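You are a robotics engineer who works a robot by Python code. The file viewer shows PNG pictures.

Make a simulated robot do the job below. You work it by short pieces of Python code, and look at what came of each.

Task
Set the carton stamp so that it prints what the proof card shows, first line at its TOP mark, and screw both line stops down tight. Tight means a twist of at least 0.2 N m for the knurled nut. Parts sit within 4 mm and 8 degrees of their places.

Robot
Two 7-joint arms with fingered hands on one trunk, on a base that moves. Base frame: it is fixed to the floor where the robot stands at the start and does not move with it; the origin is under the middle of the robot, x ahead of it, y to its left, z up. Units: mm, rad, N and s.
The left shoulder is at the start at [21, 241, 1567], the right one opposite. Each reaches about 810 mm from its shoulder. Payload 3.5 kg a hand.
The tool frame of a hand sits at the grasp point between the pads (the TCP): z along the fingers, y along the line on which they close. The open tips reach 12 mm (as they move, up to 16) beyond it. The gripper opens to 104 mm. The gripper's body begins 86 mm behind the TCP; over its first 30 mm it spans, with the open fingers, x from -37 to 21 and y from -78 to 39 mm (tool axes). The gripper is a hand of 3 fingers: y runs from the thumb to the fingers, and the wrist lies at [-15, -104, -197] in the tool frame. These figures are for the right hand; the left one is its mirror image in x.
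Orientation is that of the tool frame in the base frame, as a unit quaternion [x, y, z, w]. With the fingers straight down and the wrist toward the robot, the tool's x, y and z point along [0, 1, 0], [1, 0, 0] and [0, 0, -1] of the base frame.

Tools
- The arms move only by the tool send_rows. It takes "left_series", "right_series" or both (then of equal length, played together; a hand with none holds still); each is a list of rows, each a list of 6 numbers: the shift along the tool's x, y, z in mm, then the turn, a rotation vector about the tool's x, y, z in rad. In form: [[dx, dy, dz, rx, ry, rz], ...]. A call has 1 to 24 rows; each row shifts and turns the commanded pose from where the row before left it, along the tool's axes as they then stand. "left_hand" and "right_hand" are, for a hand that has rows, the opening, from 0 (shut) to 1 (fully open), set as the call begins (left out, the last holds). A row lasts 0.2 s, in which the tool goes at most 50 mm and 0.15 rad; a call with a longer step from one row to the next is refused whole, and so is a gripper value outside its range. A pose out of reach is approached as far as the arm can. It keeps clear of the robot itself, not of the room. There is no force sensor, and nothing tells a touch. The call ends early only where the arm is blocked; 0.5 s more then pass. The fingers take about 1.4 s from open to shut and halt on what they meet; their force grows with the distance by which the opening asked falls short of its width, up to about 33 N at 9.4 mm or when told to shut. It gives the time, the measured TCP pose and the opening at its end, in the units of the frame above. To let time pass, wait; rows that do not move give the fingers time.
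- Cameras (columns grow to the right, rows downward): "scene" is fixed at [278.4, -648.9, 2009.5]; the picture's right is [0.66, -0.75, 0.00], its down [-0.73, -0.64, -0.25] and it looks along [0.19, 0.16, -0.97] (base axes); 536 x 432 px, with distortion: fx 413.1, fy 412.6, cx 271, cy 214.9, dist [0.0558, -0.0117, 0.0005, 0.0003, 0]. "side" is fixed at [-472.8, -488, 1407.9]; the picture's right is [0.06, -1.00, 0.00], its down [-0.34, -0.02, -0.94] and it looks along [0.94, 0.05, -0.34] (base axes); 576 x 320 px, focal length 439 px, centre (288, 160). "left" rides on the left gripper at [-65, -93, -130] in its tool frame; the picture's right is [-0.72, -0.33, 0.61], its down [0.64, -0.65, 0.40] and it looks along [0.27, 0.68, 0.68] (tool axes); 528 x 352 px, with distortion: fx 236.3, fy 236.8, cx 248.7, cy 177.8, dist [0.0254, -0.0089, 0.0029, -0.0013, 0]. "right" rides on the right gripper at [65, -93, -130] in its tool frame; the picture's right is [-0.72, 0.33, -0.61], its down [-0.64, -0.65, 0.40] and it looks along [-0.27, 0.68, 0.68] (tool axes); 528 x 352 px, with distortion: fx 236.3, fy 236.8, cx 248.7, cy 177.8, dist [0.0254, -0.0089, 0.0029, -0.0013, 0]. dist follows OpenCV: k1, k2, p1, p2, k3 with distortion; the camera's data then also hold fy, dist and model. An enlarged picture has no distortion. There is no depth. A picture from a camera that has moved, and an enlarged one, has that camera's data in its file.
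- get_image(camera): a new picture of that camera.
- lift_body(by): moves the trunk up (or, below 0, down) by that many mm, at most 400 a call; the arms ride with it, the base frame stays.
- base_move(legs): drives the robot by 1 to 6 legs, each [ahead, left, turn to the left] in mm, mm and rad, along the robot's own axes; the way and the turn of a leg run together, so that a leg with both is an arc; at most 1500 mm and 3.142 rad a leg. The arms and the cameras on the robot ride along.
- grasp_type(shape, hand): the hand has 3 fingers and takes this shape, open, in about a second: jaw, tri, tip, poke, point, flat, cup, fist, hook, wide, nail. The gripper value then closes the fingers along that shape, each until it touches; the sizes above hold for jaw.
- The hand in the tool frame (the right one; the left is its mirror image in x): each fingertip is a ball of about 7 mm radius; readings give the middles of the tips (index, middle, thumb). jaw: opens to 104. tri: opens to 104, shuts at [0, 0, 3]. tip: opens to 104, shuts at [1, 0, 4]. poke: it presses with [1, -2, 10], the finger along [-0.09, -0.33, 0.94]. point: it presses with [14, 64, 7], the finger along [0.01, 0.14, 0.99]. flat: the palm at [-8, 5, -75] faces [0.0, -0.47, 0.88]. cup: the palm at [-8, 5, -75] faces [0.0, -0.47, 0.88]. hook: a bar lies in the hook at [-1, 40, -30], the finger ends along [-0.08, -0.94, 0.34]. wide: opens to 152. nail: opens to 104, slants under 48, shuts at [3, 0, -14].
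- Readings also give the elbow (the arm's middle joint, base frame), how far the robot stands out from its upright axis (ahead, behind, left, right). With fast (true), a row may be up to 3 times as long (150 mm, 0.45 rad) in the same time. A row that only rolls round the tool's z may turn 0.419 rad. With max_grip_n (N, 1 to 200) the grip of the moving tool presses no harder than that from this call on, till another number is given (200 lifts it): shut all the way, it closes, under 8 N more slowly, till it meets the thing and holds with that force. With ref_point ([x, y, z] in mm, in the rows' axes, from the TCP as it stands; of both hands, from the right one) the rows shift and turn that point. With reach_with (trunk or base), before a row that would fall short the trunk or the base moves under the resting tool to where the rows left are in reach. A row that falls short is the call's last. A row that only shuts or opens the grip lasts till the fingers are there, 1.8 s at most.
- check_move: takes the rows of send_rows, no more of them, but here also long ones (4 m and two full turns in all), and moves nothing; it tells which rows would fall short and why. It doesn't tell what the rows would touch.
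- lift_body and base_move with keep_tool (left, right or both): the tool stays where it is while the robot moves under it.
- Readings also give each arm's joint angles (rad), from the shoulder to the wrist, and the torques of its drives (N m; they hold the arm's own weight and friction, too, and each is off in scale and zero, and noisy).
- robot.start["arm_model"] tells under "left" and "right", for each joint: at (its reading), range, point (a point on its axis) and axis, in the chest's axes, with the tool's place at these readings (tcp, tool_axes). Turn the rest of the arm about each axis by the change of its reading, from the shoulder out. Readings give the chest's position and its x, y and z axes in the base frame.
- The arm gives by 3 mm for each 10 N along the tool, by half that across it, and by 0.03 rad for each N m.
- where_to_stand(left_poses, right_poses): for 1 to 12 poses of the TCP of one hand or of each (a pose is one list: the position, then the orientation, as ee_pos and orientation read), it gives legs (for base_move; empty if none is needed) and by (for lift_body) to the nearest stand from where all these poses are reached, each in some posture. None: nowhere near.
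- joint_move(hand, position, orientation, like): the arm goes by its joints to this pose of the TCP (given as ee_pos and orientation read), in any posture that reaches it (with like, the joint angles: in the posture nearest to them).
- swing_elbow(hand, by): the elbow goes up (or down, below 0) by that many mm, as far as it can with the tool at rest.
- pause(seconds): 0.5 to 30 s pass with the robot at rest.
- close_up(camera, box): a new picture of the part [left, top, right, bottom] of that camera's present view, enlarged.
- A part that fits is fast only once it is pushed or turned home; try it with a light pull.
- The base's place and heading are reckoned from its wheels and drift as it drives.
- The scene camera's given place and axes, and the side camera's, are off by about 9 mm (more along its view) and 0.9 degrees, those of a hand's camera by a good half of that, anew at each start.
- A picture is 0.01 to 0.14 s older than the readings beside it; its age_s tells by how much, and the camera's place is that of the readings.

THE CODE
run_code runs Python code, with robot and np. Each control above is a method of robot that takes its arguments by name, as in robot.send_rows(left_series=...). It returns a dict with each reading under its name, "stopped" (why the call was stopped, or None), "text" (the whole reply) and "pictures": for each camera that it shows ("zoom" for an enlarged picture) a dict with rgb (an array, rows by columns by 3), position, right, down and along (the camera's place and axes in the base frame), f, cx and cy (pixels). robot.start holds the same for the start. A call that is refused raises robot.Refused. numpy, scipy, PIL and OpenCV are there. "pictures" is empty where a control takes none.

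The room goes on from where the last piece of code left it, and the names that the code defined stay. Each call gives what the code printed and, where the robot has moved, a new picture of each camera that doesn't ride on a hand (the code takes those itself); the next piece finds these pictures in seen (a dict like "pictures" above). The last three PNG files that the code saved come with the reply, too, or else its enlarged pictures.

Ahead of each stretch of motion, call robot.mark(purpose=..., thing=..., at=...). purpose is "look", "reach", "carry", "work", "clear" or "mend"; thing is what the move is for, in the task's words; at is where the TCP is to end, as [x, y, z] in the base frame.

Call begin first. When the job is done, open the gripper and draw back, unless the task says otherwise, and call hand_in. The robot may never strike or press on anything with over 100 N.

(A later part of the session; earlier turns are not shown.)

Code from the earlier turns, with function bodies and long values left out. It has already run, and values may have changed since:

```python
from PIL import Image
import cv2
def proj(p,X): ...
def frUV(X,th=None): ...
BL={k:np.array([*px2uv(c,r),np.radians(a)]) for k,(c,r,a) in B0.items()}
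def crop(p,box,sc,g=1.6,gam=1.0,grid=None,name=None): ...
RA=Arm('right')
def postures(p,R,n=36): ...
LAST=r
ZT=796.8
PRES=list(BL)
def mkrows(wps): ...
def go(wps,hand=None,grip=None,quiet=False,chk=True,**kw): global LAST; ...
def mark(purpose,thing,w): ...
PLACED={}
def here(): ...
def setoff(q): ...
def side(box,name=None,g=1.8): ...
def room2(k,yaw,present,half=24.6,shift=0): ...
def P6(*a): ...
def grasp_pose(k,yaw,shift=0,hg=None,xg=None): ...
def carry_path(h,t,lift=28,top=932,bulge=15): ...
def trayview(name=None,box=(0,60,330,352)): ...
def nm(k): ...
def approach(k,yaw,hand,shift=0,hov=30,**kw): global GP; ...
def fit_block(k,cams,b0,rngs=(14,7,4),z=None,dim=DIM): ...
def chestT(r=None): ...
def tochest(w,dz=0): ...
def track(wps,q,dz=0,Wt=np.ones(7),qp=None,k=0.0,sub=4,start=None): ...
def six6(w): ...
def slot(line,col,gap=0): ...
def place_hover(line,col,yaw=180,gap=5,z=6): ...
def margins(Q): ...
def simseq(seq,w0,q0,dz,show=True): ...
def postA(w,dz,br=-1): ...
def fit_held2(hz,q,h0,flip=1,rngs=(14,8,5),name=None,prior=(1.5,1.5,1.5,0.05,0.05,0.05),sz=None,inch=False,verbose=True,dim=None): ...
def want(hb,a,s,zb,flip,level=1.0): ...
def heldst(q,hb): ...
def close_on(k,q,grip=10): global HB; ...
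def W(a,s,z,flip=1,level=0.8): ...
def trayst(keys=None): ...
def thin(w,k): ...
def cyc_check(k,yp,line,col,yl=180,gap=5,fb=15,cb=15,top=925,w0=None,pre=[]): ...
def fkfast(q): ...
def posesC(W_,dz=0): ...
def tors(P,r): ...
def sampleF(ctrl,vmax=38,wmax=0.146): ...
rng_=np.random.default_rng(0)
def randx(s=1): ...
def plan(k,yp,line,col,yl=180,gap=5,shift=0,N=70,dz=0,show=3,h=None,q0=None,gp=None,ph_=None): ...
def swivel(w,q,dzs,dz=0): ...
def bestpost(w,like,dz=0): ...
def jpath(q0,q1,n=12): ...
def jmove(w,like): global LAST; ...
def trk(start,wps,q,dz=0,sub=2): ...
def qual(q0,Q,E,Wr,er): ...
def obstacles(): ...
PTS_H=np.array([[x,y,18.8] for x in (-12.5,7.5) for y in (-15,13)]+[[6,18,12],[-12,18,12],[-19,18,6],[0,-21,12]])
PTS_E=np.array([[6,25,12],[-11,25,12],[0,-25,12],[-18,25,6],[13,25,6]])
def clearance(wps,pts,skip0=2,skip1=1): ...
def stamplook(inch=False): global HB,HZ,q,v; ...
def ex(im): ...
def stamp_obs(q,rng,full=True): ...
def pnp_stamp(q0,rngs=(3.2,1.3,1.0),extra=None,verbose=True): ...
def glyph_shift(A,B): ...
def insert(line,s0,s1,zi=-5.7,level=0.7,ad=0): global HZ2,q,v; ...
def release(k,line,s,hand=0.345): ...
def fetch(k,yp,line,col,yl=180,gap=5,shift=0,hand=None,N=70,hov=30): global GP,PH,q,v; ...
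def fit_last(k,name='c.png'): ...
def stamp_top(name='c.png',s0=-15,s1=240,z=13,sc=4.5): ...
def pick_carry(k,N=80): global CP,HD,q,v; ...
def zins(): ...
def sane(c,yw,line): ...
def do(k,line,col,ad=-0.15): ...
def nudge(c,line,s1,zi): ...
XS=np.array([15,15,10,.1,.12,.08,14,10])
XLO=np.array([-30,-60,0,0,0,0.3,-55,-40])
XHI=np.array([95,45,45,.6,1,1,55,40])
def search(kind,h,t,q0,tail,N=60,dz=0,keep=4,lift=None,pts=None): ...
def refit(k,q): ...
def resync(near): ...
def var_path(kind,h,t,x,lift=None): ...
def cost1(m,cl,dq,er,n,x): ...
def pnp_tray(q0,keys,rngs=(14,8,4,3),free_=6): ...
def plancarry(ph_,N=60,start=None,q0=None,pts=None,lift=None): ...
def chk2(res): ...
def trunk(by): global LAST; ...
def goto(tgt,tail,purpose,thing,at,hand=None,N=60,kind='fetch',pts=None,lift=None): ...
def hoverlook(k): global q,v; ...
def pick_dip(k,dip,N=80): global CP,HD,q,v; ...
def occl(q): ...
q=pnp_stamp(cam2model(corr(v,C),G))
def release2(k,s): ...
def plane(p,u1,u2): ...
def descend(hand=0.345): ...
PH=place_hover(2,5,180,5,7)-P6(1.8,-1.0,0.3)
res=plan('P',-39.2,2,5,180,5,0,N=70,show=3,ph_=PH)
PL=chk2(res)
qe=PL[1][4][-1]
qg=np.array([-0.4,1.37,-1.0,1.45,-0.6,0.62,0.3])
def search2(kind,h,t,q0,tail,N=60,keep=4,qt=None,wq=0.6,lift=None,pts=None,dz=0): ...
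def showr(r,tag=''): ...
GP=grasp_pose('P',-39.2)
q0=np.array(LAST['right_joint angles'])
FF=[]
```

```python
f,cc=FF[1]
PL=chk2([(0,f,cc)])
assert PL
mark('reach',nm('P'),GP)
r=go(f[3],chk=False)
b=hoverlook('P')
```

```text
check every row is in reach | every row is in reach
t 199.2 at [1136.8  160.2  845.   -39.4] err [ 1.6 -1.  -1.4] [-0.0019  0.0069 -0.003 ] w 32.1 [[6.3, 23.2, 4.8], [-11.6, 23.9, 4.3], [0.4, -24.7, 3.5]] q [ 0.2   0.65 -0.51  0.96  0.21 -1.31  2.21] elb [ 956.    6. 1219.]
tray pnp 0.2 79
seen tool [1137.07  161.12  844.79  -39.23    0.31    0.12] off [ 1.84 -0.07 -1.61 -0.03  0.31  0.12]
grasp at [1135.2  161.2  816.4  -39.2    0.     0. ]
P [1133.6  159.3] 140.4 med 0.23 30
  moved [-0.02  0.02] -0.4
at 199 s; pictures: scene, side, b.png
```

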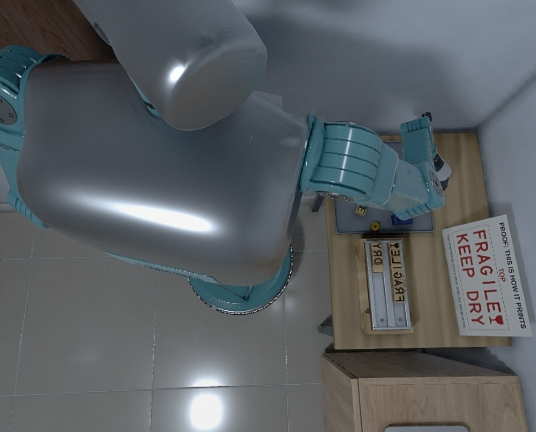

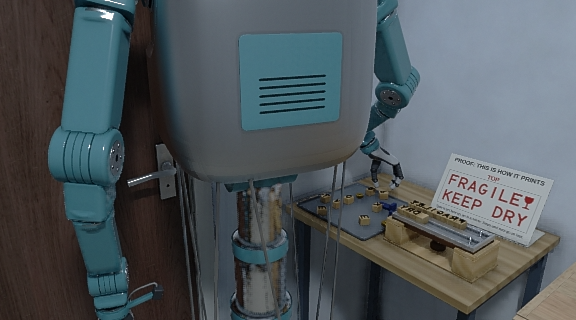

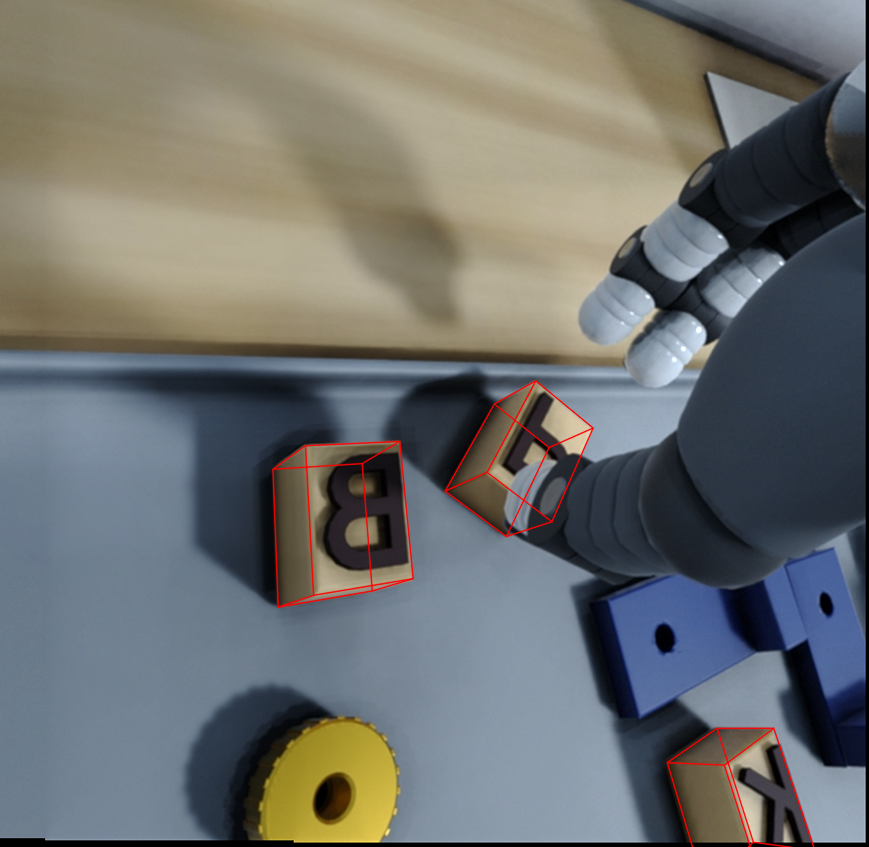

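```python
def drawline(im,cam,A,B,col):
    P=proj(cam,frUV(np.linspace(A,B,2)));cv2.line(im,tuple(P[0].round().astype(int)),tuple(P[1].round().astype(int)),col,1,cv2.LINE_AA)
cq=crop(q,[300,350,800,600],2.4,1.5);im=cq['rgb'].copy()
for u_,col in ((1150,(255,0,0)),(1155,(0,255,0)),(1160,(255,255,0)),(1165,(0,255,255))):
    drawline(im,cq,[u_,130,ZT],[u_,220,ZT],col)
Image.fromarray(im).save('a.png')
side([295,185,385,245],'c.png')
```

```text
at 199 s; pictures: a.png, c.png
```

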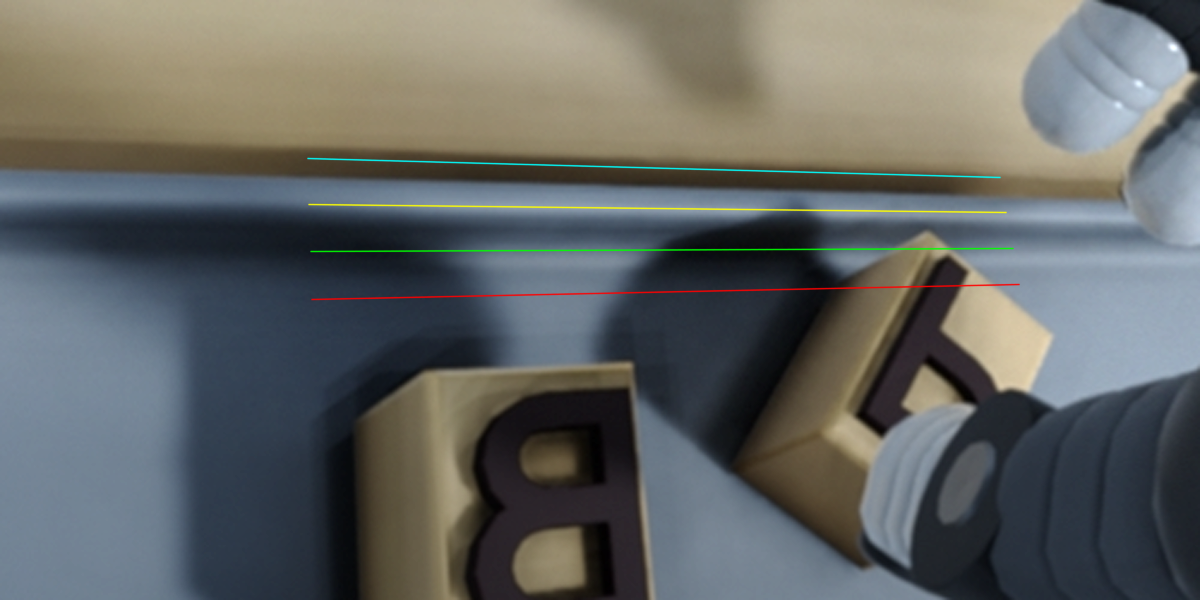

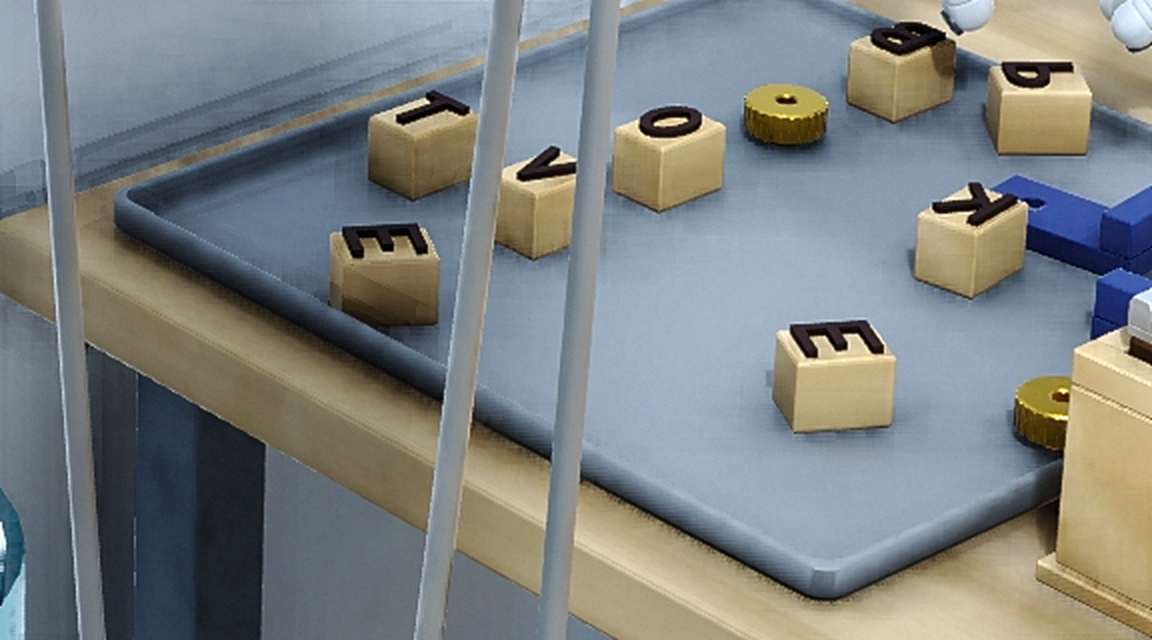

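```python
def plancarry(ph_,N=60,start=None,q0=None,pts=None,lift=None,qt=qg):
    start=here() if start is None else start
    res=search2('carry',start,ph_,np.array(LAST['right_joint angles']) if q0 is None else q0,[ph_-P6(0,0,13),ph_+P6(0,0,14)],N,5,qt,0.3,lift,pts)
    for c in res:
        w=c[3] if len(c[3])<=22 else c[3][:2]+thin(c[3][2:],2)
        t=robot.check_move(right_series=mkrows(w+[ph_-P6(0,0,13),ph_+P6(0,0,14)]))['text'].split('\n')[0]
        print('C',np.round(c[1],2),len(c[3]),c[2].round(1),c[4][-1].round(1),t[:120])
        if t.startswith('every'): return c[3]
GP=grasp_pose('P',-39.4,-0.5,hg=20.2)
c=do('P',2,5,ad=0.1)
```

```text
t 200.4 at [1133.5  160.5  817.4  -39.4] err [ 0.5 -1.  -1.2] [-0.0066  0.0076 -0.0001] w 32.1 [[6.3, 23.2, 4.8], [-11.6, 23.9, 4.3], [0.4, -24.7, 3.5]] q [ 0.27  0.57 -0.53  0.75  0.17 -1.2   2.2 ] elb [ 941.   29. 1212.]
tray pnp 0.24 66
seen tool [1133.7   161.62  817.97  -39.31    0.22   -0.56] off [ 0.7   0.05 -0.64  0.06  0.53 -0.44]
to go (x,y,up) [ 0.64  0.96 -0.97]
t 201.4 at [1133.5  160.5  817.4  -39.4] err [ 0.5 -1.  -1.2] [-0.0051  0.0063 -0.0001] w 23.2 [[6.1, 18.9, 4.0], [-10.9, 19.3, 4.1], [0.1, -20.2, 2.7]] q [ 0.27  0.57 -0.53  0.75  0.17 -1.2   2.2 ] elb [ 941.   29. 1212.]
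expected in hand [-1.9 -0.2  1.   0.   0.   0. ]
C [  0.67 113.66   0.22   0.    20.25  57.84] 30 [11.5  9.3  0.   0.4  0.9  1.  30.7  2.2] [-0.7  1.4 -0.9  1.5 -0.4  0.6  0. ] every row is in reach
t 208.3 at [ 960.3 -132.3  900.8  179. ] err [ 0.7 -0.4  0.2] [-0.0038  0.0122 -0.0088] w 21.4 [[4.7, 18.7, 4.0], [-11.1, 18.0, 5.2], [-0.6, -18.9, 3.0]] q [-0.44  1.4  -1.12  1.46 -0.35  0.61  0.02] elb [1048. -116. 1383.]
stamp pnp: n 67 pts 2 med 0.13 pt res [-0.1 -0.6 -0.1 -0.6] vs reading [ 2.5 -1.1 -1.2]
seen tool [ 961.1  -132.17  900.81  178.96   -0.95    0.05] off [ 1.47 -0.26  0.21 -0.58 -0.95  0.05]
held [-1.88 -0.14  1.18] rot deg [-0.2  0.6  1.8] med 0.76 n 30 16
block bottom (a,s,z) [-24.7   96.12   4.13] top [-24.28  95.89  24.33] yaw -2.4 tips [[-43.2, 102.3, 21.8], [-42.4, 86.5, 20.6], [-5.6, 97.4, 22.2]]
t 209.8 at [ 959.5 -127.7  889.9  181. ] err [-0.5 -1.   0.1] [-0.0037  0.0047 -0.0084] w 21.1 [[4.7, 18.7, 4.0], [-11.1, 18.0, 5.2], [-0.6, -18.9, 3.0]] q [-0.4   1.37 -1.13  1.45 -0.42  0.58  0.06] elb [1047. -117. 1375.]
stamp pnp: n 67 pts 2 med 0.16 pt res [-0.1 -0.7  0.1 -0.6] vs reading [ 0.1 -0.2 -0.4]
seen tool [ 961.44 -127.52  889.84  180.88    0.64   -0.32] off [ 1.43 -0.8  -0.04 -0.6  -0.48  0.16]
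in-hand shift mm (array([ 0.1, -0.1]), 0.99)
block bottom (a,s,z) [-23.86  91.33  -6.83] top [-24.    91.23  13.37] yaw -0.5 tips [[-42.7, 98.2, 10.3], [-42.3, 82.4, 9.2], [-5.2, 92.1, 11.8]]
at 210 s; pictures: scene, side, b.png, a.png
```

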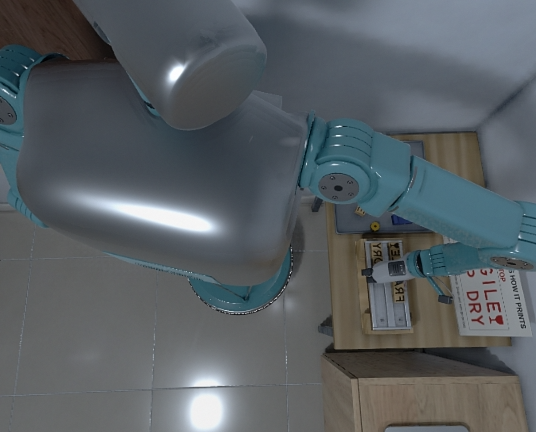

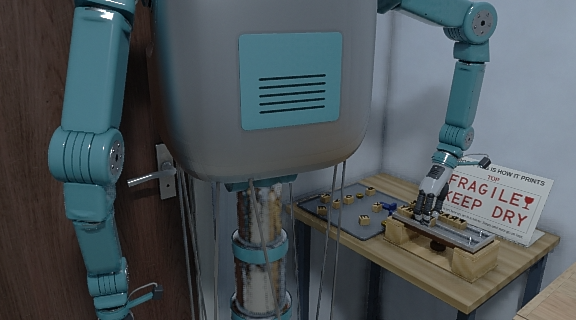

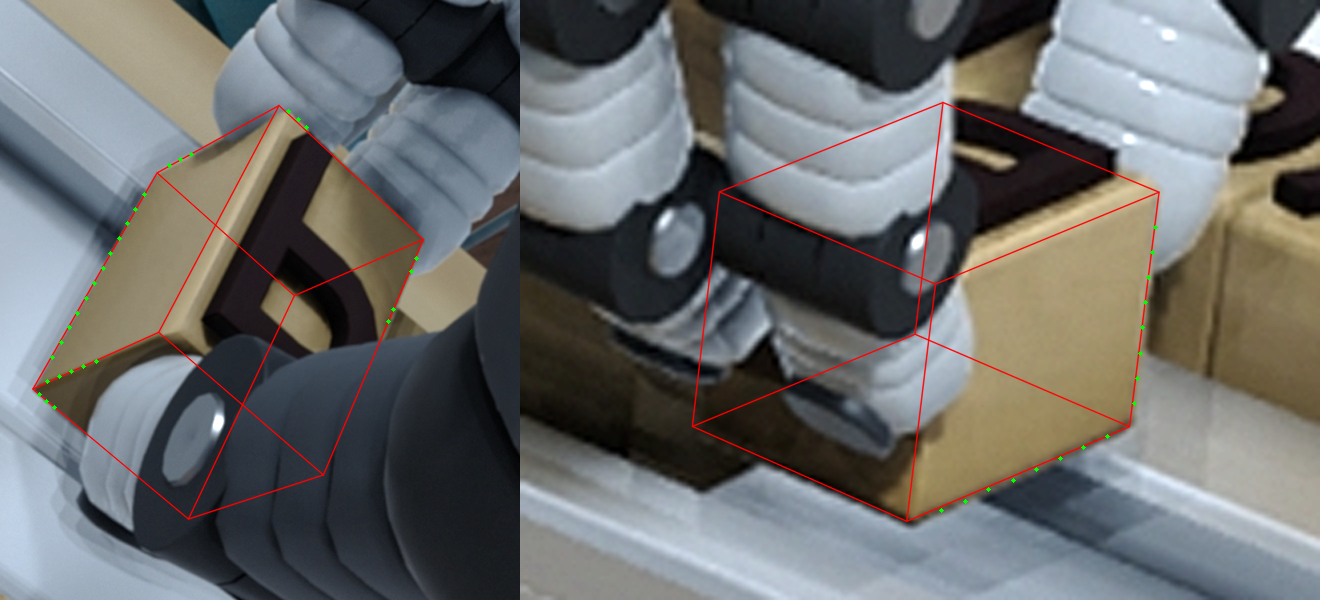

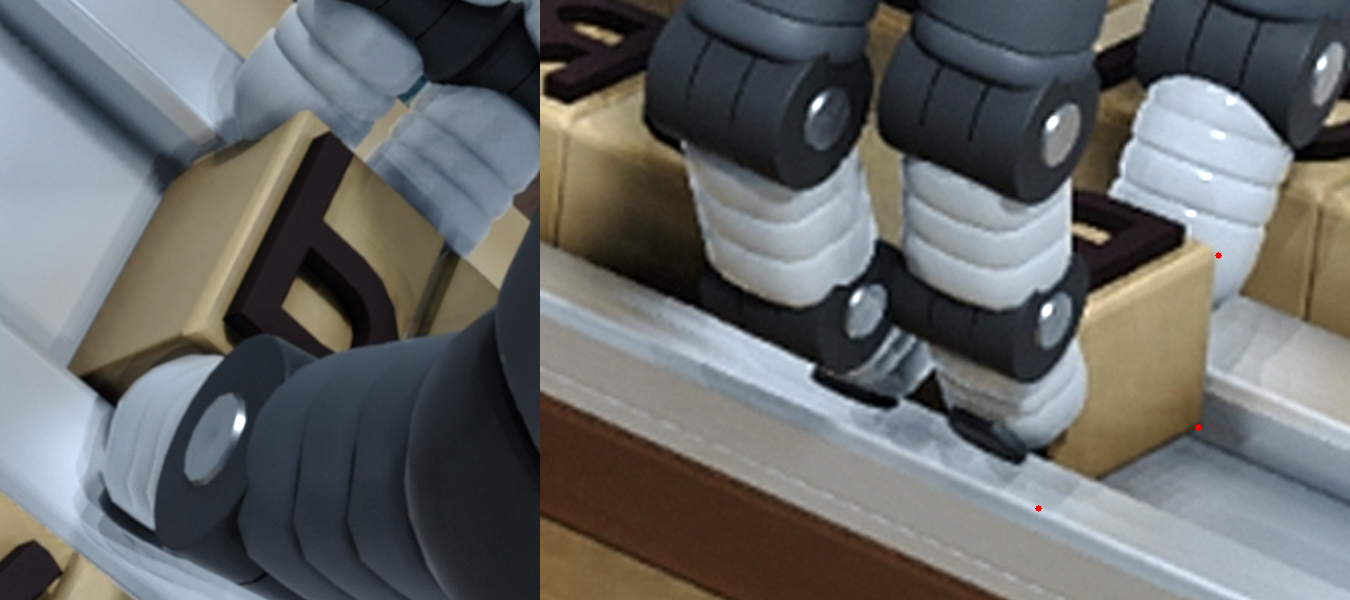

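```python
release2('P',91.2)
PH=place_hover(2,6,180,5,7)-P6(1.6,-0.8,0.1);q0=np.array(LAST['right_joint angles'])
OPT={}
for k,yp in (('E2',-32.4),('E3',-30.9)):
    gp=grasp_pose(k,yp);OPT[k]=[]
    for qt in (np.array([-0.2,0.2,-0.2,1.4,2.5,1.4,-1.0]),np.array([0.3,0.7,-1.2,1.3,0.5,-1.3,2.4])):
        F=search2('fetch',here(),gp+P6(0,0,30),q0,[gp],80,1,qt,0.2)
        for f in F:
            showr(f,k+' F')
            Cc=search2('carry',gp,PH,f[4][-1],[PH-P6(0,0,12)],50,1,qg,0.3)
            showr(Cc[0],'   C');OPT[k].append((0,f,Cc[0]));chk2([OPT[k][-1]])
```

```text
t 211.0 at [ 959.6 -127.7  889.9  181. ] err [-0.4 -1.   0.1] [-0.0037  0.0047 -0.0084] w 29.8 [[6.5, 22.1, 4.0], [-10.9, 22.6, 5.3], [-0.7, -24.2, 3.1]] q [-0.4   1.37 -1.13  1.45 -0.42  0.58  0.06] elb [1047. -117. 1375.]
E2 F 2.37 [ 0.27 48.5   0.22  0.   22.06 28.11] 29 [50.3  8.9  0.   0.1  0.1  0.9 31.1 15.3] [ 0.1   0.3  -0.71  1.21 -0.08 -1.62  2.52]
   C 5.66 [ 0.01 39.04  0.25  0.01 11.   25.92] 29 [ 51.2 -24.9  45.    0.2   0.6   0.9  -7.7  22.2] [ 0.49  1.3  -2.37  1.38 -2.8  -0.63  2.64]
  check every row is in reach | every row is in reach
E2 F 1.52 [ 0.28 66.92  0.22  0.   27.8  34.43] 30 [51.4  7.6 34.4  0.1  0.4  1.  52.1 22.2] [ 0.22  0.4  -0.99  1.21  0.15 -1.61  2.69]
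   C 5.57 [ 0.01 43.21  0.35  0.01 12.73 21.58] 29 [ 29.  -60.    9.7   0.6   0.6   1.   -8.2  -1.7] [ 0.53  1.29 -2.42  1.38 -2.77 -0.63  2.62]
  check every row is in reach | every row is in reach
E3 F 2.38 [  0.12  43.53   0.23   0.    14.05 141.26] 29 [ 13.7   5.    0.    0.3   0.6   0.9 -54.2 -17. ] [-0.38  0.23 -0.15  1.5   2.73  1.4  -0.96]
   C 2.26 [  0.12  44.23   0.24   0.    13.64 154.01] 28 [  8.2 -33.7   0.    0.1   0.4   1.   -6.5  19.6] [-0.65  1.32 -0.89  1.38 -0.44  0.64  0.02]
  check every row is in reach | every row is in reach
E3 F 3.36 [  0.13  41.99   0.23   0.    14.03 142.33] 29 [ 14.9   5.4   0.    0.1   0.6   0.8 -53.1 -20.6] [-0.38  0.23 -0.14  1.5   2.72  1.4  -0.96]
   C 2.22 [  0.13  42.66   0.21   0.    22.52 148.11] 29 [ 16.6  45.    7.9   0.1   0.9   1.  -16.3   3.1] [-0.71  1.3  -0.8   1.38 -0.49  0.65  0.06]
  check every row is in reach | every row is in reach
at 211 s; pictures: scene, side
```

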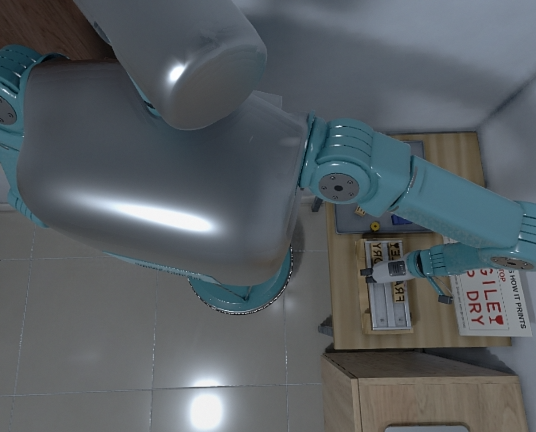

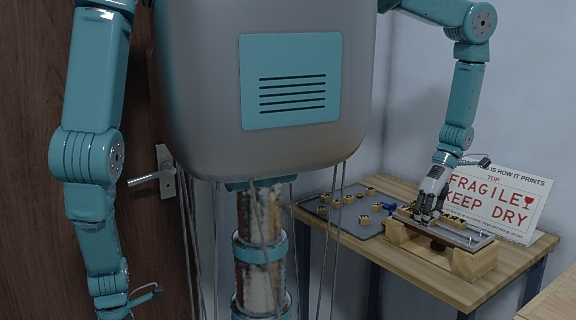

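```python
gp=grasp_pose('E2',-32.4)
res=plan('E2',-32.4,2,6,180,5,0,N=70,show=3,ph_=PH);PL=chk2(res)
F=search2('fetch',here(),gp+P6(0,0,30),q0,[gp],80,3,np.array([-0.0,0.1,-0.3,1.2,2.7,1.5,-0.9]),1.0)
for f in F:
    showr(f,'F')
    Cc=search2('carry',gp,PH,f[4][-1],[PH-P6(0,0,12)],50,1,qg,0.3);showr(Cc[0],'   C');OPT['E2'].append((0,f,Cc[0]));chk2([OPT['E2'][-1]])
for dz in (0,40,70):
    p,R=tochest(gp,dz);Q,E,W_=postures(p,R,180)
    if not len(Q): print(dz,'none');continue
    m=np.minimum(Q-RA.lim[:,0],RA.lim[:,1]-Q).min(1);cl=tors(E,55);ok=(m>0.08)&(Q[:,5]>0)&(Q[:,4]>0)&(np.abs(Q[:,0])<1.2)
    i=np.argmax(np.where(ok,cl,-999));print(dz,cl[i].round(0),Q[i].round(2),E[i].round(0))
```

```text
6.63 F [ 0.27 -8.02  0.21  0.   25.85 22.74] 29 [ 13.3  18.5   0.    0.1   0.1   1.  -26.   -0.4] [-0.   0.  -0.2  1.2  2.6  1.5 -0.9] 
     C [ 0.27 -7.7   0.23  0.   17.11 22.59] 29 [ 45.4  16.7   7.3   0.2   0.6   1.  -22.5   5.9] [-0.7  1.3 -0.9  1.4 -0.5  0.6  0. ]
6.66 F [ 0.27 -8.02  0.21  0.   25.85 22.74] 29 [ 13.3  18.5   0.    0.1   0.1   1.  -26.   -0.4] [-0.   0.  -0.2  1.2  2.6  1.5 -0.9] 
     C [ 0.27 -7.7   0.23  0.   12.39 20.13] 29 [ 13.   45.    5.9   0.1   0.3   1.  -31.6 -11. ] [-0.6  1.3 -1.   1.4 -0.4  0.6 -0. ]
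6.68 F [ 0.26 -5.85  0.21  0.   19.94 22.57] 29 [ 16.6  -8.1   0.9   0.2   0.4   0.9 -40.6   8.9] [-0.   0.  -0.2  1.2  2.6  1.5 -0.9] 
     C [ 0.26 -5.48  0.2   0.   21.86 24.67] 29 [ 12.1 -35.4  18.    0.1   0.8   1.  -29.9   0.4] [-0.6  1.3 -1.   1.4 -0.4  0.6 -0. ]
  check every row is in reach | every row is in reach
F 3.41 [ 0.19  2.76  0.21  0.   21.53 22.2 ] 29 [  9.  -24.7   0.    0.1   0.3   0.8 -24.6   1.8] [-0.03  0.07 -0.29  1.21  2.67  1.54 -0.89]
   C 3.42 [ 0.19  3.32  0.21  0.   20.25 23.33] 29 [ 19.8  23.    7.4   0.1   0.9   1.  -19.2   0.5] [-0.58  1.33 -0.98  1.38 -0.39  0.63 -0.01]
  check every row is in reach | every row is in reach
F 3.42 [ 0.18  4.76  0.22  0.   27.17 21.58] 29 [  8.8  15.6  11.1   0.    0.2   0.9 -21.   -2. ] [-0.02  0.08 -0.3   1.21  2.68  1.55 -0.88]
   C 3.4 [ 0.18  5.37  0.23  0.   22.26 26.88] 29 [ 17.1 -44.2   0.    0.1   1.    1.   -4.5  -1. ] [-0.65  1.31 -0.88  1.38 -0.45  0.64  0.02]
  check every row is in reach | every row is in reach
F 3.43 [ 0.19  2.22  0.22  0.   18.62 26.26] 29 [  7.1 -60.    0.6   0.3   0.3   1.  -28.9   0.4] [-0.03  0.07 -0.28  1.21  2.67  1.54 -0.89]
   C 3.44 [ 0.19  2.78  0.22  0.   14.21 22.06] 29 [ 18.3  -4.1   0.    0.4   0.5   1.  -19.7   6.5] [-0.59  1.33 -0.97  1.38 -0.39  0.63 -0.01]
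  check every row is in reach | every row is in reach
0 14.0 [-0.01  0.13 -0.38  1.21  2.75  1.57 -0.83] [  45. -268. -301.]
40 6.0 [ 0.09  0.09 -0.42  0.93  2.77  1.4  -0.74] [  72. -257. -298.]
70 20.0 [ 0.66 -0.31  2.28  0.6   0.02  0.63 -0.52] [ 184. -170. -245.]
at 211 s; pictures: scene, side
```

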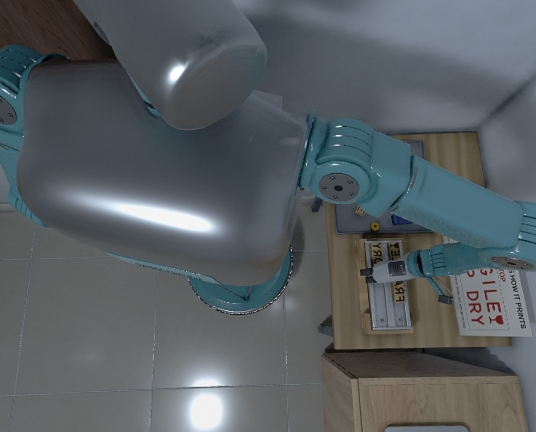

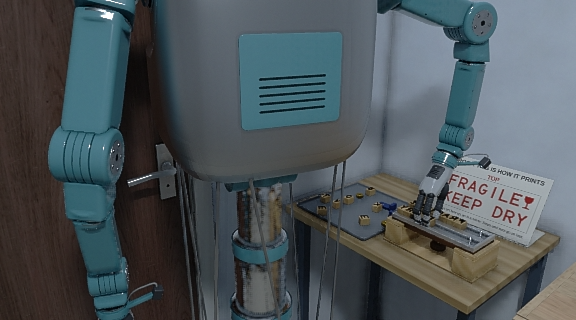

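```python
GP=grasp_pose('E2',-32.4,0.0,hg=20.0)
f=OPT['E2'][3][1]
mark('reach',nm('E2'),GP)
r=go(f[3],chk=False)
b=hoverlook('E2')
```

```text
t 217.7 at [893.3 200.9 846.  -33.1] err [ 0.7 -2.  -0.4] [ 0.0001  0.01   -0.0114] w 30.1 [[6.5, 22.1, 4.0], [-11.0, 22.5, 3.5], [-0.6, -22.7, 3.3]] q [-0.09  0.05 -0.22  1.39  2.63  1.63 -1.  ] elb [ 781.  -17. 1154.]
tray pnp 0.24 168
seen tool [893.14 201.26 846.46 -32.94   0.89  -0.39] off [ 0.54 -1.63  0.06 -0.54  0.89 -0.39]
grasp at [892.6 202.9 816.8 -32.4   0.    0. ]
E2 [891.2 200.7] 148.3 med 0.17 32
  moved [-0.04 -0.03] 0.7
at 218 s; pictures: scene, side, b.png
```

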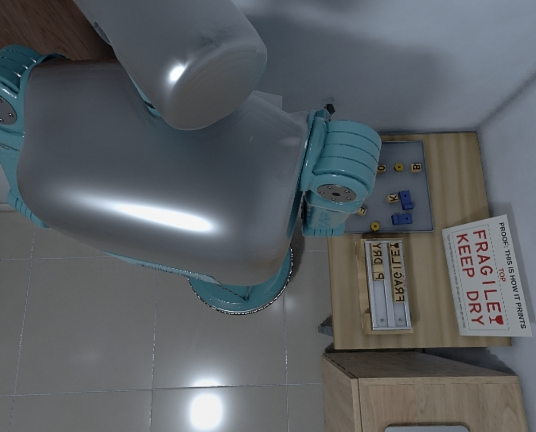

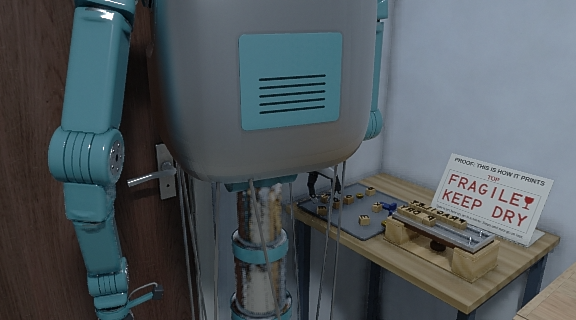

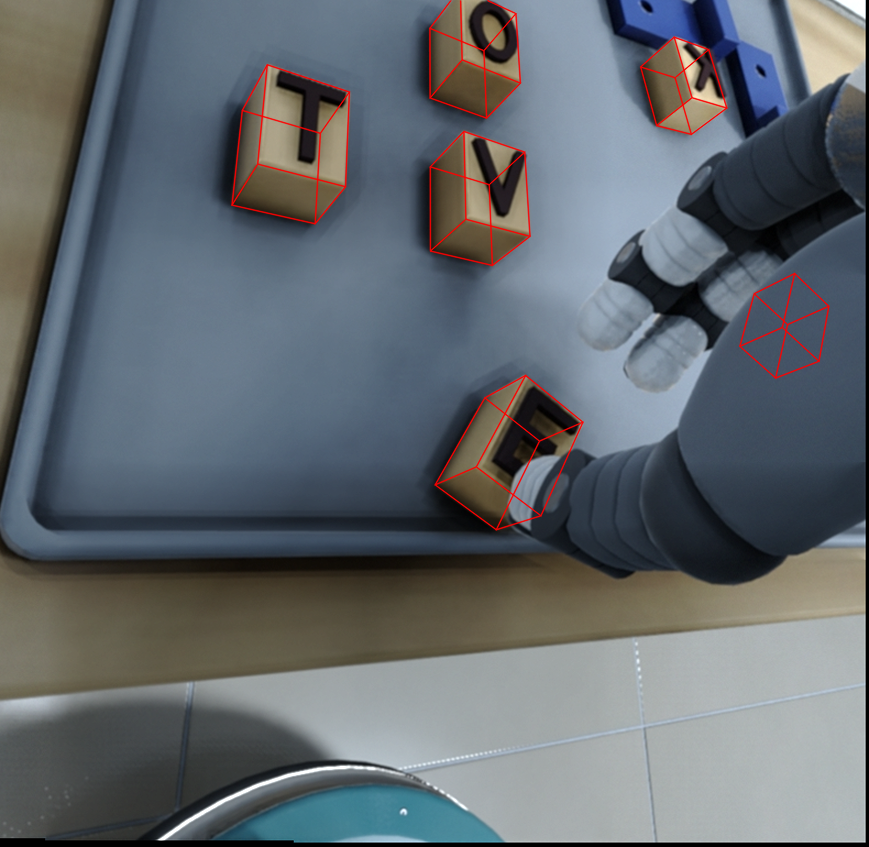

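```python
GP=grasp_pose('E2',-32.0,0.0,hg=20.2)
c=do('E2',2,6,ad=0.1)
```

```text
t 218.7 at [892.9 204.1 817.9 -31.9] err [ 0.8 -0.5  0.9] [ 0.0007  0.008  -0.0079] w 34.5 [[6.6, 24.7, 4.1], [-10.7, 25.1, 4.6], [-0.4, -25.8, 3.0]] q [-0.04  0.03 -0.23  1.23  2.6   1.53 -0.93] elb [ 779.   -7. 1156.]
tray pnp 0.27 162
seen tool [891.3  203.42 817.81 -31.88  -0.14   0.13] off [-0.73 -1.1   0.87 -0.43  0.75 -0.26]
to go (x,y,up) [ 0.23  1.36 -0.81]
t 219.9 at [893.  204.6 817.8 -31.9] err [1.  0.1 0.8] [ 0.0007  0.008  -0.0079] w 24.5 [[6.1, 19.1, 4.3], [-11.5, 20.7, 4.5], [0.1, -18.9, 2.7]] q [-0.04  0.03 -0.23  1.22  2.6   1.53 -0.93] elb [ 782.   -5. 1157.]
expected in hand [-2.3  0.8  0.8  0.   0.   0. ]
C [ 0.27 -6.11  0.21  0.   23.58 28.34] 29 [ 15.9 -23.3  20.8   0.    0.9   1.  -19.7  13.9] [-0.8  1.4 -0.8  1.5 -0.4  0.6 -0. ] every row is in reach
t 227.0 at [ 960.6 -150.3  900.   179. ] err [ 0.9  2.  -0.8] [-0.0041  0.0059 -0.0095] w 23.1 [[5.1, 19.6, 4.5], [-11.2, 19.4, 4.3], [1.8, -18.9, 2.5]] q [-0.65  1.37 -0.92  1.43 -0.37  0.63 -0.01] elb [1046. -134. 1379.]
stamp pnp: n 64 pts 2 med 0.17 pt res [-0.2 -0.6  0.  -0.6] vs reading [ 1.4 -0.7  0.1]
seen tool [ 961.56 -151.57  900.8   178.91   -0.69    0.16] off [ 1.9   0.73 -0.   -0.63 -0.69  0.16]
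held [-1.59  0.87  0.66] rot deg [ 1.5 -0.9  2.7] med 0.62 n 31 16
block bottom (a,s,z) [-24.38 115.32   4.65] top [-24.66 115.56  24.85] yaw -3.3 tips [[-43.5, 122.1, 21.2], [-43.1, 105.8, 21.4], [-4.9, 119.2, 22.8]]
t 228.5 at [ 961.2 -148.7  889.   182. ] err [ 0.9 -1.1 -0.4] [-0.0064  0.0016 -0.0037] w 24.4 [[6.0, 19.1, 3.6], [-11.7, 18.5, 3.2], [0.1, -18.3, 3.3]] q [-0.57  1.33 -0.96  1.39 -0.5   0.65  0.07] elb [1038. -132. 1371.]
stamp pnp: n 64 pts 2 med 0.16 pt res [-0.2 -0.6  0.1 -0.6] vs reading [ 0.9 -0.1 -0.9]
seen tool [ 962.36 -149.6   889.13  181.67   -0.74    0.69] off [ 2.07 -1.95 -0.28 -0.52 -0.4   0.25]
in-hand shift mm (array([0.4, 0.2]), 0.97)
block bottom (a,s,z) [-23.7  113.57  -7.04] top [-23.96 113.63  13.16] yaw -0.6 tips [[-41.9, 121.9, 10.5], [-42.0, 104.2, 10.7], [-4.8, 114.7, 10.3]]
at 229 s; pictures: scene, side, b.png, a.png
```

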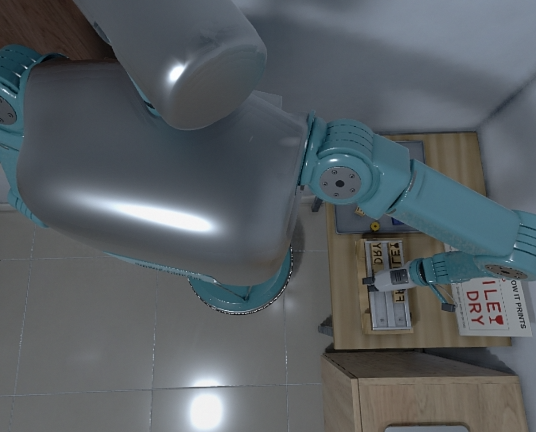

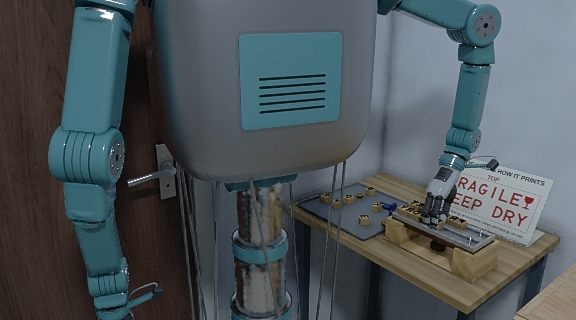

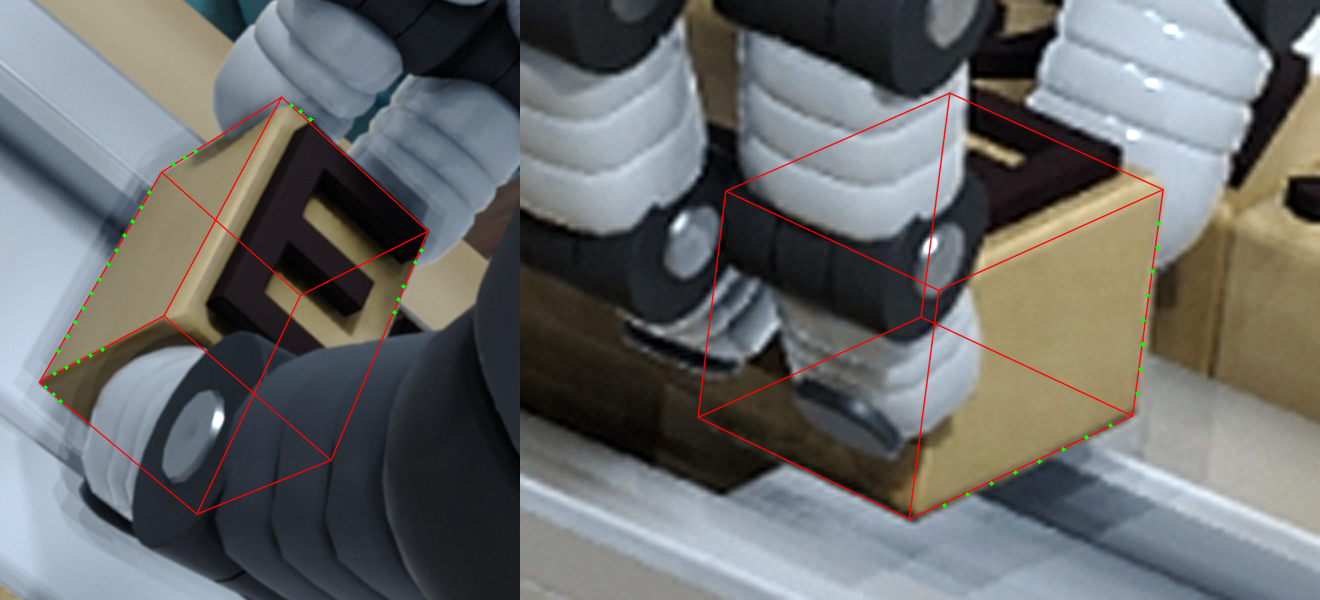

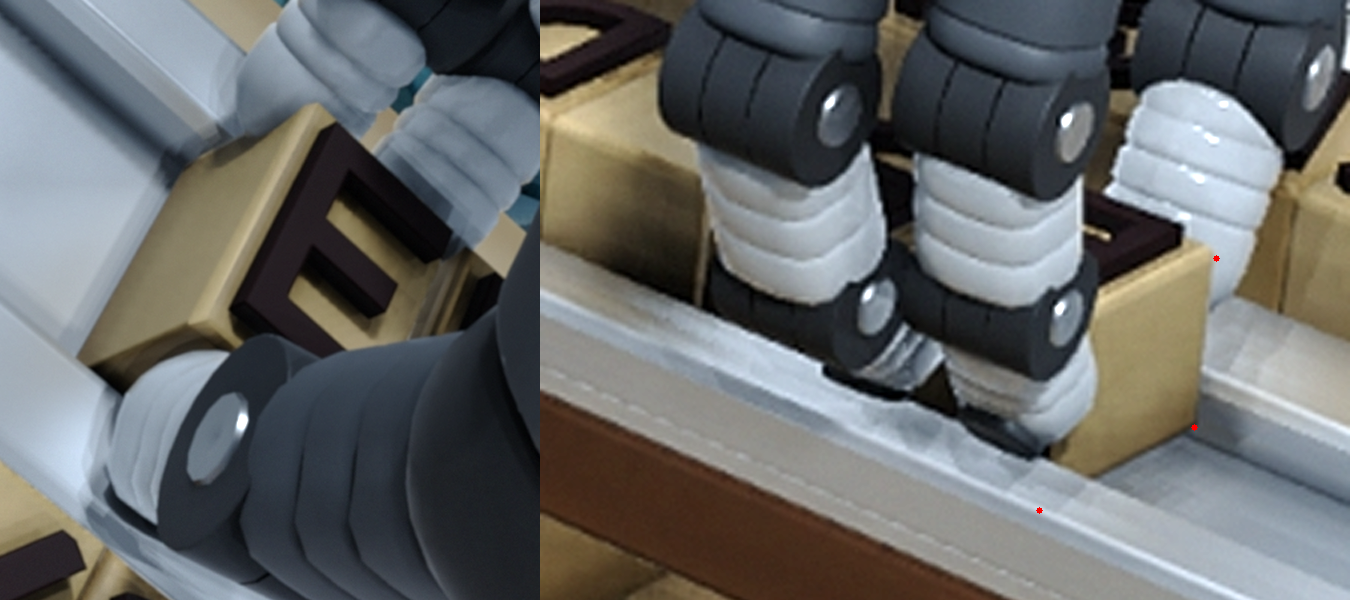

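```python
release2('E2',113.6)
PH=place_hover(2,7,180,7.5,7)-P6(1.9,-0.5,0.0);q0=np.array(LAST['right_joint angles'])
GP=grasp_pose('E3',-30.9,0,hg=19.8)
F=search2('fetch',here(),GP+P6(0,0,30),q0,[GP],80,3,np.array([-0.4,0.15,-0.05,1.5,2.6,1.4,-1.0]),0.5)
opts=[]
for f in F:
    showr(f,'F')
    Cc=search2('carry',GP,PH,f[4][-1],[PH-P6(0,0,12)],40,1,qg,0.3);showr(Cc[0],'   C');opts.append((f[0]+Cc[0][0],f,Cc[0]))
opts.sort(key=lambda o:o[0]);PL=chk2(opts)
assert PL and PL[0][1][0]>0.1 and PL[1][1][0]>0.1 and PL[1][4][-1][5]>0
mark('reach',nm('E3'),GP)
r=go(PL[0][3],chk=False)
b=hoverlook('E3')
```

```text
t 229.8 at [ 961.6 -148.5  889.1  182. ] err [ 1.4 -0.8 -0.3] [-0.0064  0.0016 -0.0037] w 31.9 [[5.5, 23.4, 4.0], [-11.4, 21.8, 4.0], [0.0, -22.7, 2.7]] q [-0.57  1.33 -0.95  1.39 -0.49  0.65  0.07] elb [1038. -132. 1371.]
F 2.27 [  0.13  41.62   0.21   0.    19.68 146.29] 29 [ -2.4  45.    2.5   0.1   0.4   0.7 -25.3   2.7] [-0.38  0.22 -0.14  1.5   2.72  1.41 -0.97]
   C 2.28 [  0.13  42.29   0.23   0.01  12.38 150.9 ] 28 [ 24.7   8.8   0.    0.1   0.3   1.  -15.1   5.8] [-0.65  1.32 -0.96  1.35 -0.33  0.64 -0.1 ]
F 2.34 [  0.12  43.64   0.17   0.    18.35 146.69] 29 [ 62.4 -32.4  16.3   0.    0.2   0.8 -31.7   2.4] [-0.38  0.23 -0.15  1.5   2.73  1.41 -0.96]
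   C 2.33 [  0.12  44.34   0.27   0.    11.81 148.6 ] 28 [ 11.7 -14.7  18.8   0.1   0.7   0.9  -3.8  -9. ] [-0.66  1.31 -0.93  1.35 -0.34  0.64 -0.09]
F 2.34 [  0.12  43.8    0.2    0.    13.82 148.16] 29 [ 26.3  -1.6   0.    0.1   0.4   0.8 -29.2  21.2] [-0.38  0.24 -0.15  1.5   2.73  1.41 -0.96]
   C 2.34 [  0.12  44.5    0.25   0.01  11.31 149.39] 28 [-6.2  2.9 18.3  0.2  0.6  0.9 -0.6 13.5] [-0.71  1.3  -0.87  1.35 -0.38  0.65 -0.06]
  check every row is in reach | every row is in reach
t 236.4 at [948.9  77.9 844.4 -31.2] err [ 1.9 -1.2 -2.2] [-0.0056  0.0092 -0.0055] w 33.7 [[5.5, 23.4, 4.0], [-10.7, 22.9, 4.6], [0.0, -24.3, 3.3]] q [-0.43  0.22 -0.1   1.65  2.73  1.49 -1.04] elb [ 808. -131. 1182.]
tray pnp 0.24 121
seen tool [948.47  77.21 845.84 -31.23   0.73  -0.42] off [ 1.46 -1.93 -0.76 -0.33  0.73 -0.42]
grasp at [947.   79.1 816.6 -30.9   0.    0. ]
E3 [945.7  77.1] 149.3 med 0.25 38
  moved [0.   0.07] 0.1
at 236 s; pictures: scene, side, b.png
```

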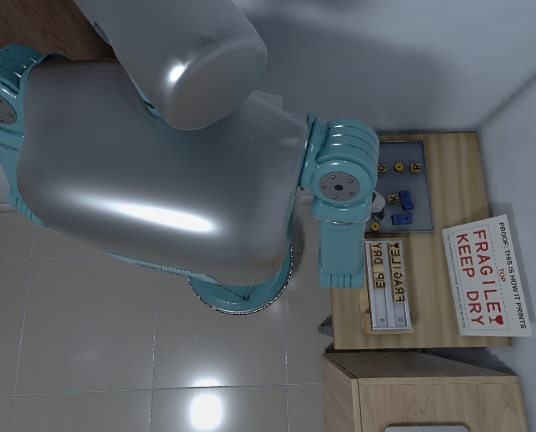

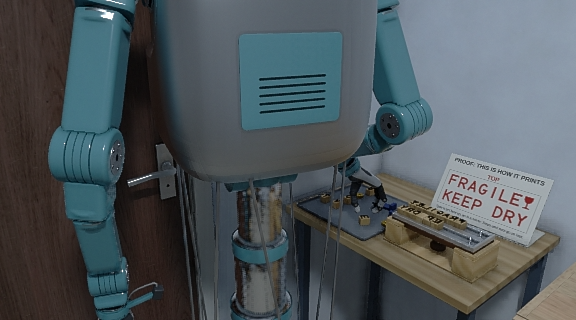

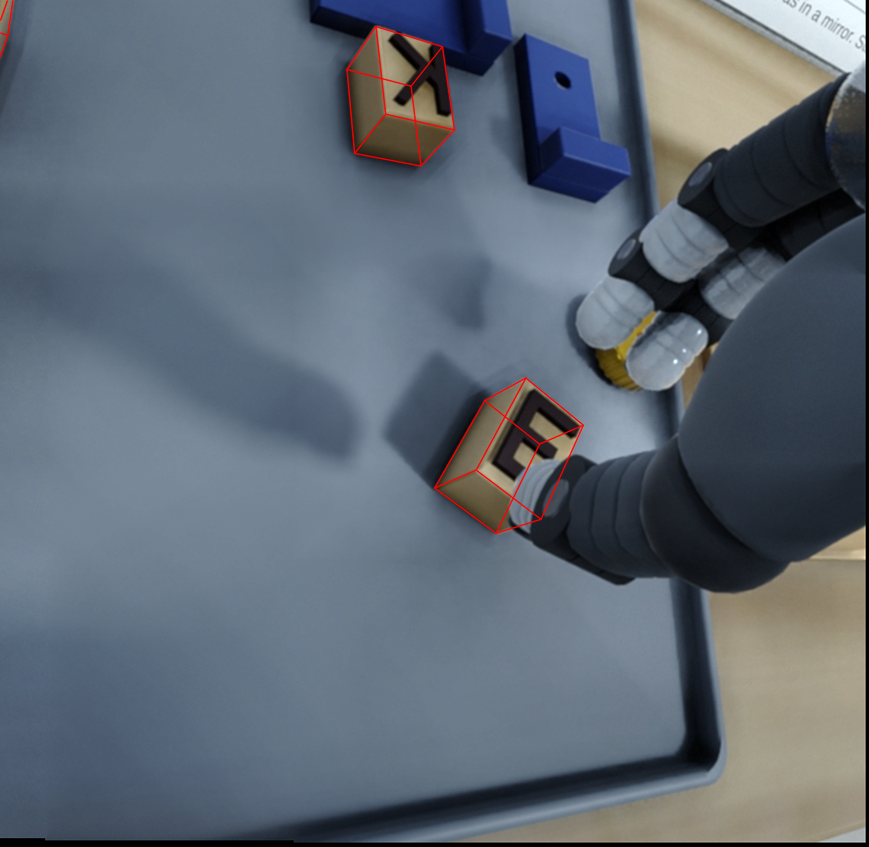

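```python
c,t,yw=pick_carry('E3');Image.open('a.png').save('b.png')
assert sane(c,yw,2),'look first'
c=insert(2,max(138.0,min(c[1],140)),130.3,zins()+0.4,ad=0.0)
```

```text
t 237.5 at [946.3  81.6 816.4 -30.8] err [ 0.7  0.5 -0.9] [-0.0043  0.0055 -0.0033] w 36.9 [[5.8, 24.8, 4.0], [-10.8, 25.2, 5.1], [-0.3, -25.8, 3.0]] q [-0.37  0.2  -0.12  1.49  2.68  1.4  -0.98] elb [ 806. -117. 1177.]
tray pnp 0.27 107
seen tool [946.    80.76 816.59 -30.61  -0.17   0.14] off [ 0.45 -0.31 -0.77 -0.04  0.56 -0.28]
to go (x,y,up) [-0.87  1.7   0.01]
t 238.7 at [946.4  81.2 816.7 -30.8] err [ 0.8  0.2 -0.6] [-0.0043  0.0055 -0.0033] w 25.9 [[6.7, 19.3, 3.7], [-11.4, 18.9, 4.1], [0.9, -18.5, 1.6]] q [-0.38  0.2  -0.12  1.49  2.68  1.4  -0.98] elb [ 803. -117. 1176.]
expected in hand [-3.4  0.6 -0.4  0.   0.   0. ]
C [  0.17  36.78   0.25   0.01  11.29 146.87] 28 [13.1 -9.8 19.6  0.2  0.2  0.9 -6.7 -1.9] [-0.7  1.4 -0.9  1.5 -0.2  0.6 -0.2] every row is in reach
t 245.4 at [ 962.7 -177.1  901.4  179.2] err [ 3.5 -1.8  0.5] [-0.0053  0.0085 -0.0051] w 25.3 [[5.2, 19.4, 3.2], [-10.8, 19.1, 3.0], [0.3, -19.5, 2.7]] q [-0.52  1.38 -1.16  1.39 -0.18  0.64 -0.19] elb [1046. -124. 1382.]
stamp pnp: n 53 pts 1 med 0.15 pt res [-0.4 -0.7] vs reading [2.4 0.4 0.3]
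seen tool [ 963.14 -177.75  901.8   178.96   -0.67    0.42] off [ 3.96 -2.45  0.9  -0.58 -0.67  0.42]
held [-2.91  0.3  -0.63] rot deg [ 0.5 -1.6  1.3] med 0.78 n 30 15
block bottom (a,s,z) [-22.3  139.99   6.92] top [-22.26 140.42  27.11] yaw -1.8 tips [[-41.5, 148.4, 23.6], [-41.0, 132.4, 23.6], [-2.5, 143.8, 23.6]]
t 246.9 at [ 958.7 -166.9  887.4  180.6] err [ 1.3 -1.5 -0.2] [-0.0053  0.0035 -0.0075] w 25.3 [[5.2, 19.4, 3.2], [-10.8, 19.1, 3.0], [0.3, -19.5, 2.7]] q [-0.44  1.35 -1.18  1.38 -0.29  0.61 -0.09] elb [1043. -125. 1369.]
stamp pnp: n 57 pts 1 med 0.16 pt res [-0.2 -0.7] vs reading [ 0.8 -0.4 -0.5]
seen tool [ 960.58 -167.54  888.24  180.48   -0.18    0.88] off [ 3.12 -2.2   0.59 -0.58 -0.48  0.16]
in-hand shift mm (array([-0.1,  0.1]), 0.99)
block bottom (a,s,z) [-24.87 129.97  -6.68] top [-24.99 130.23  13.52] yaw -0.3 tips [[-44.0, 138.7, 9.9], [-43.9, 122.7, 9.8], [-5.2, 133.2, 10.2]]
at 247 s; pictures: scene, side, b.png, a.png
```

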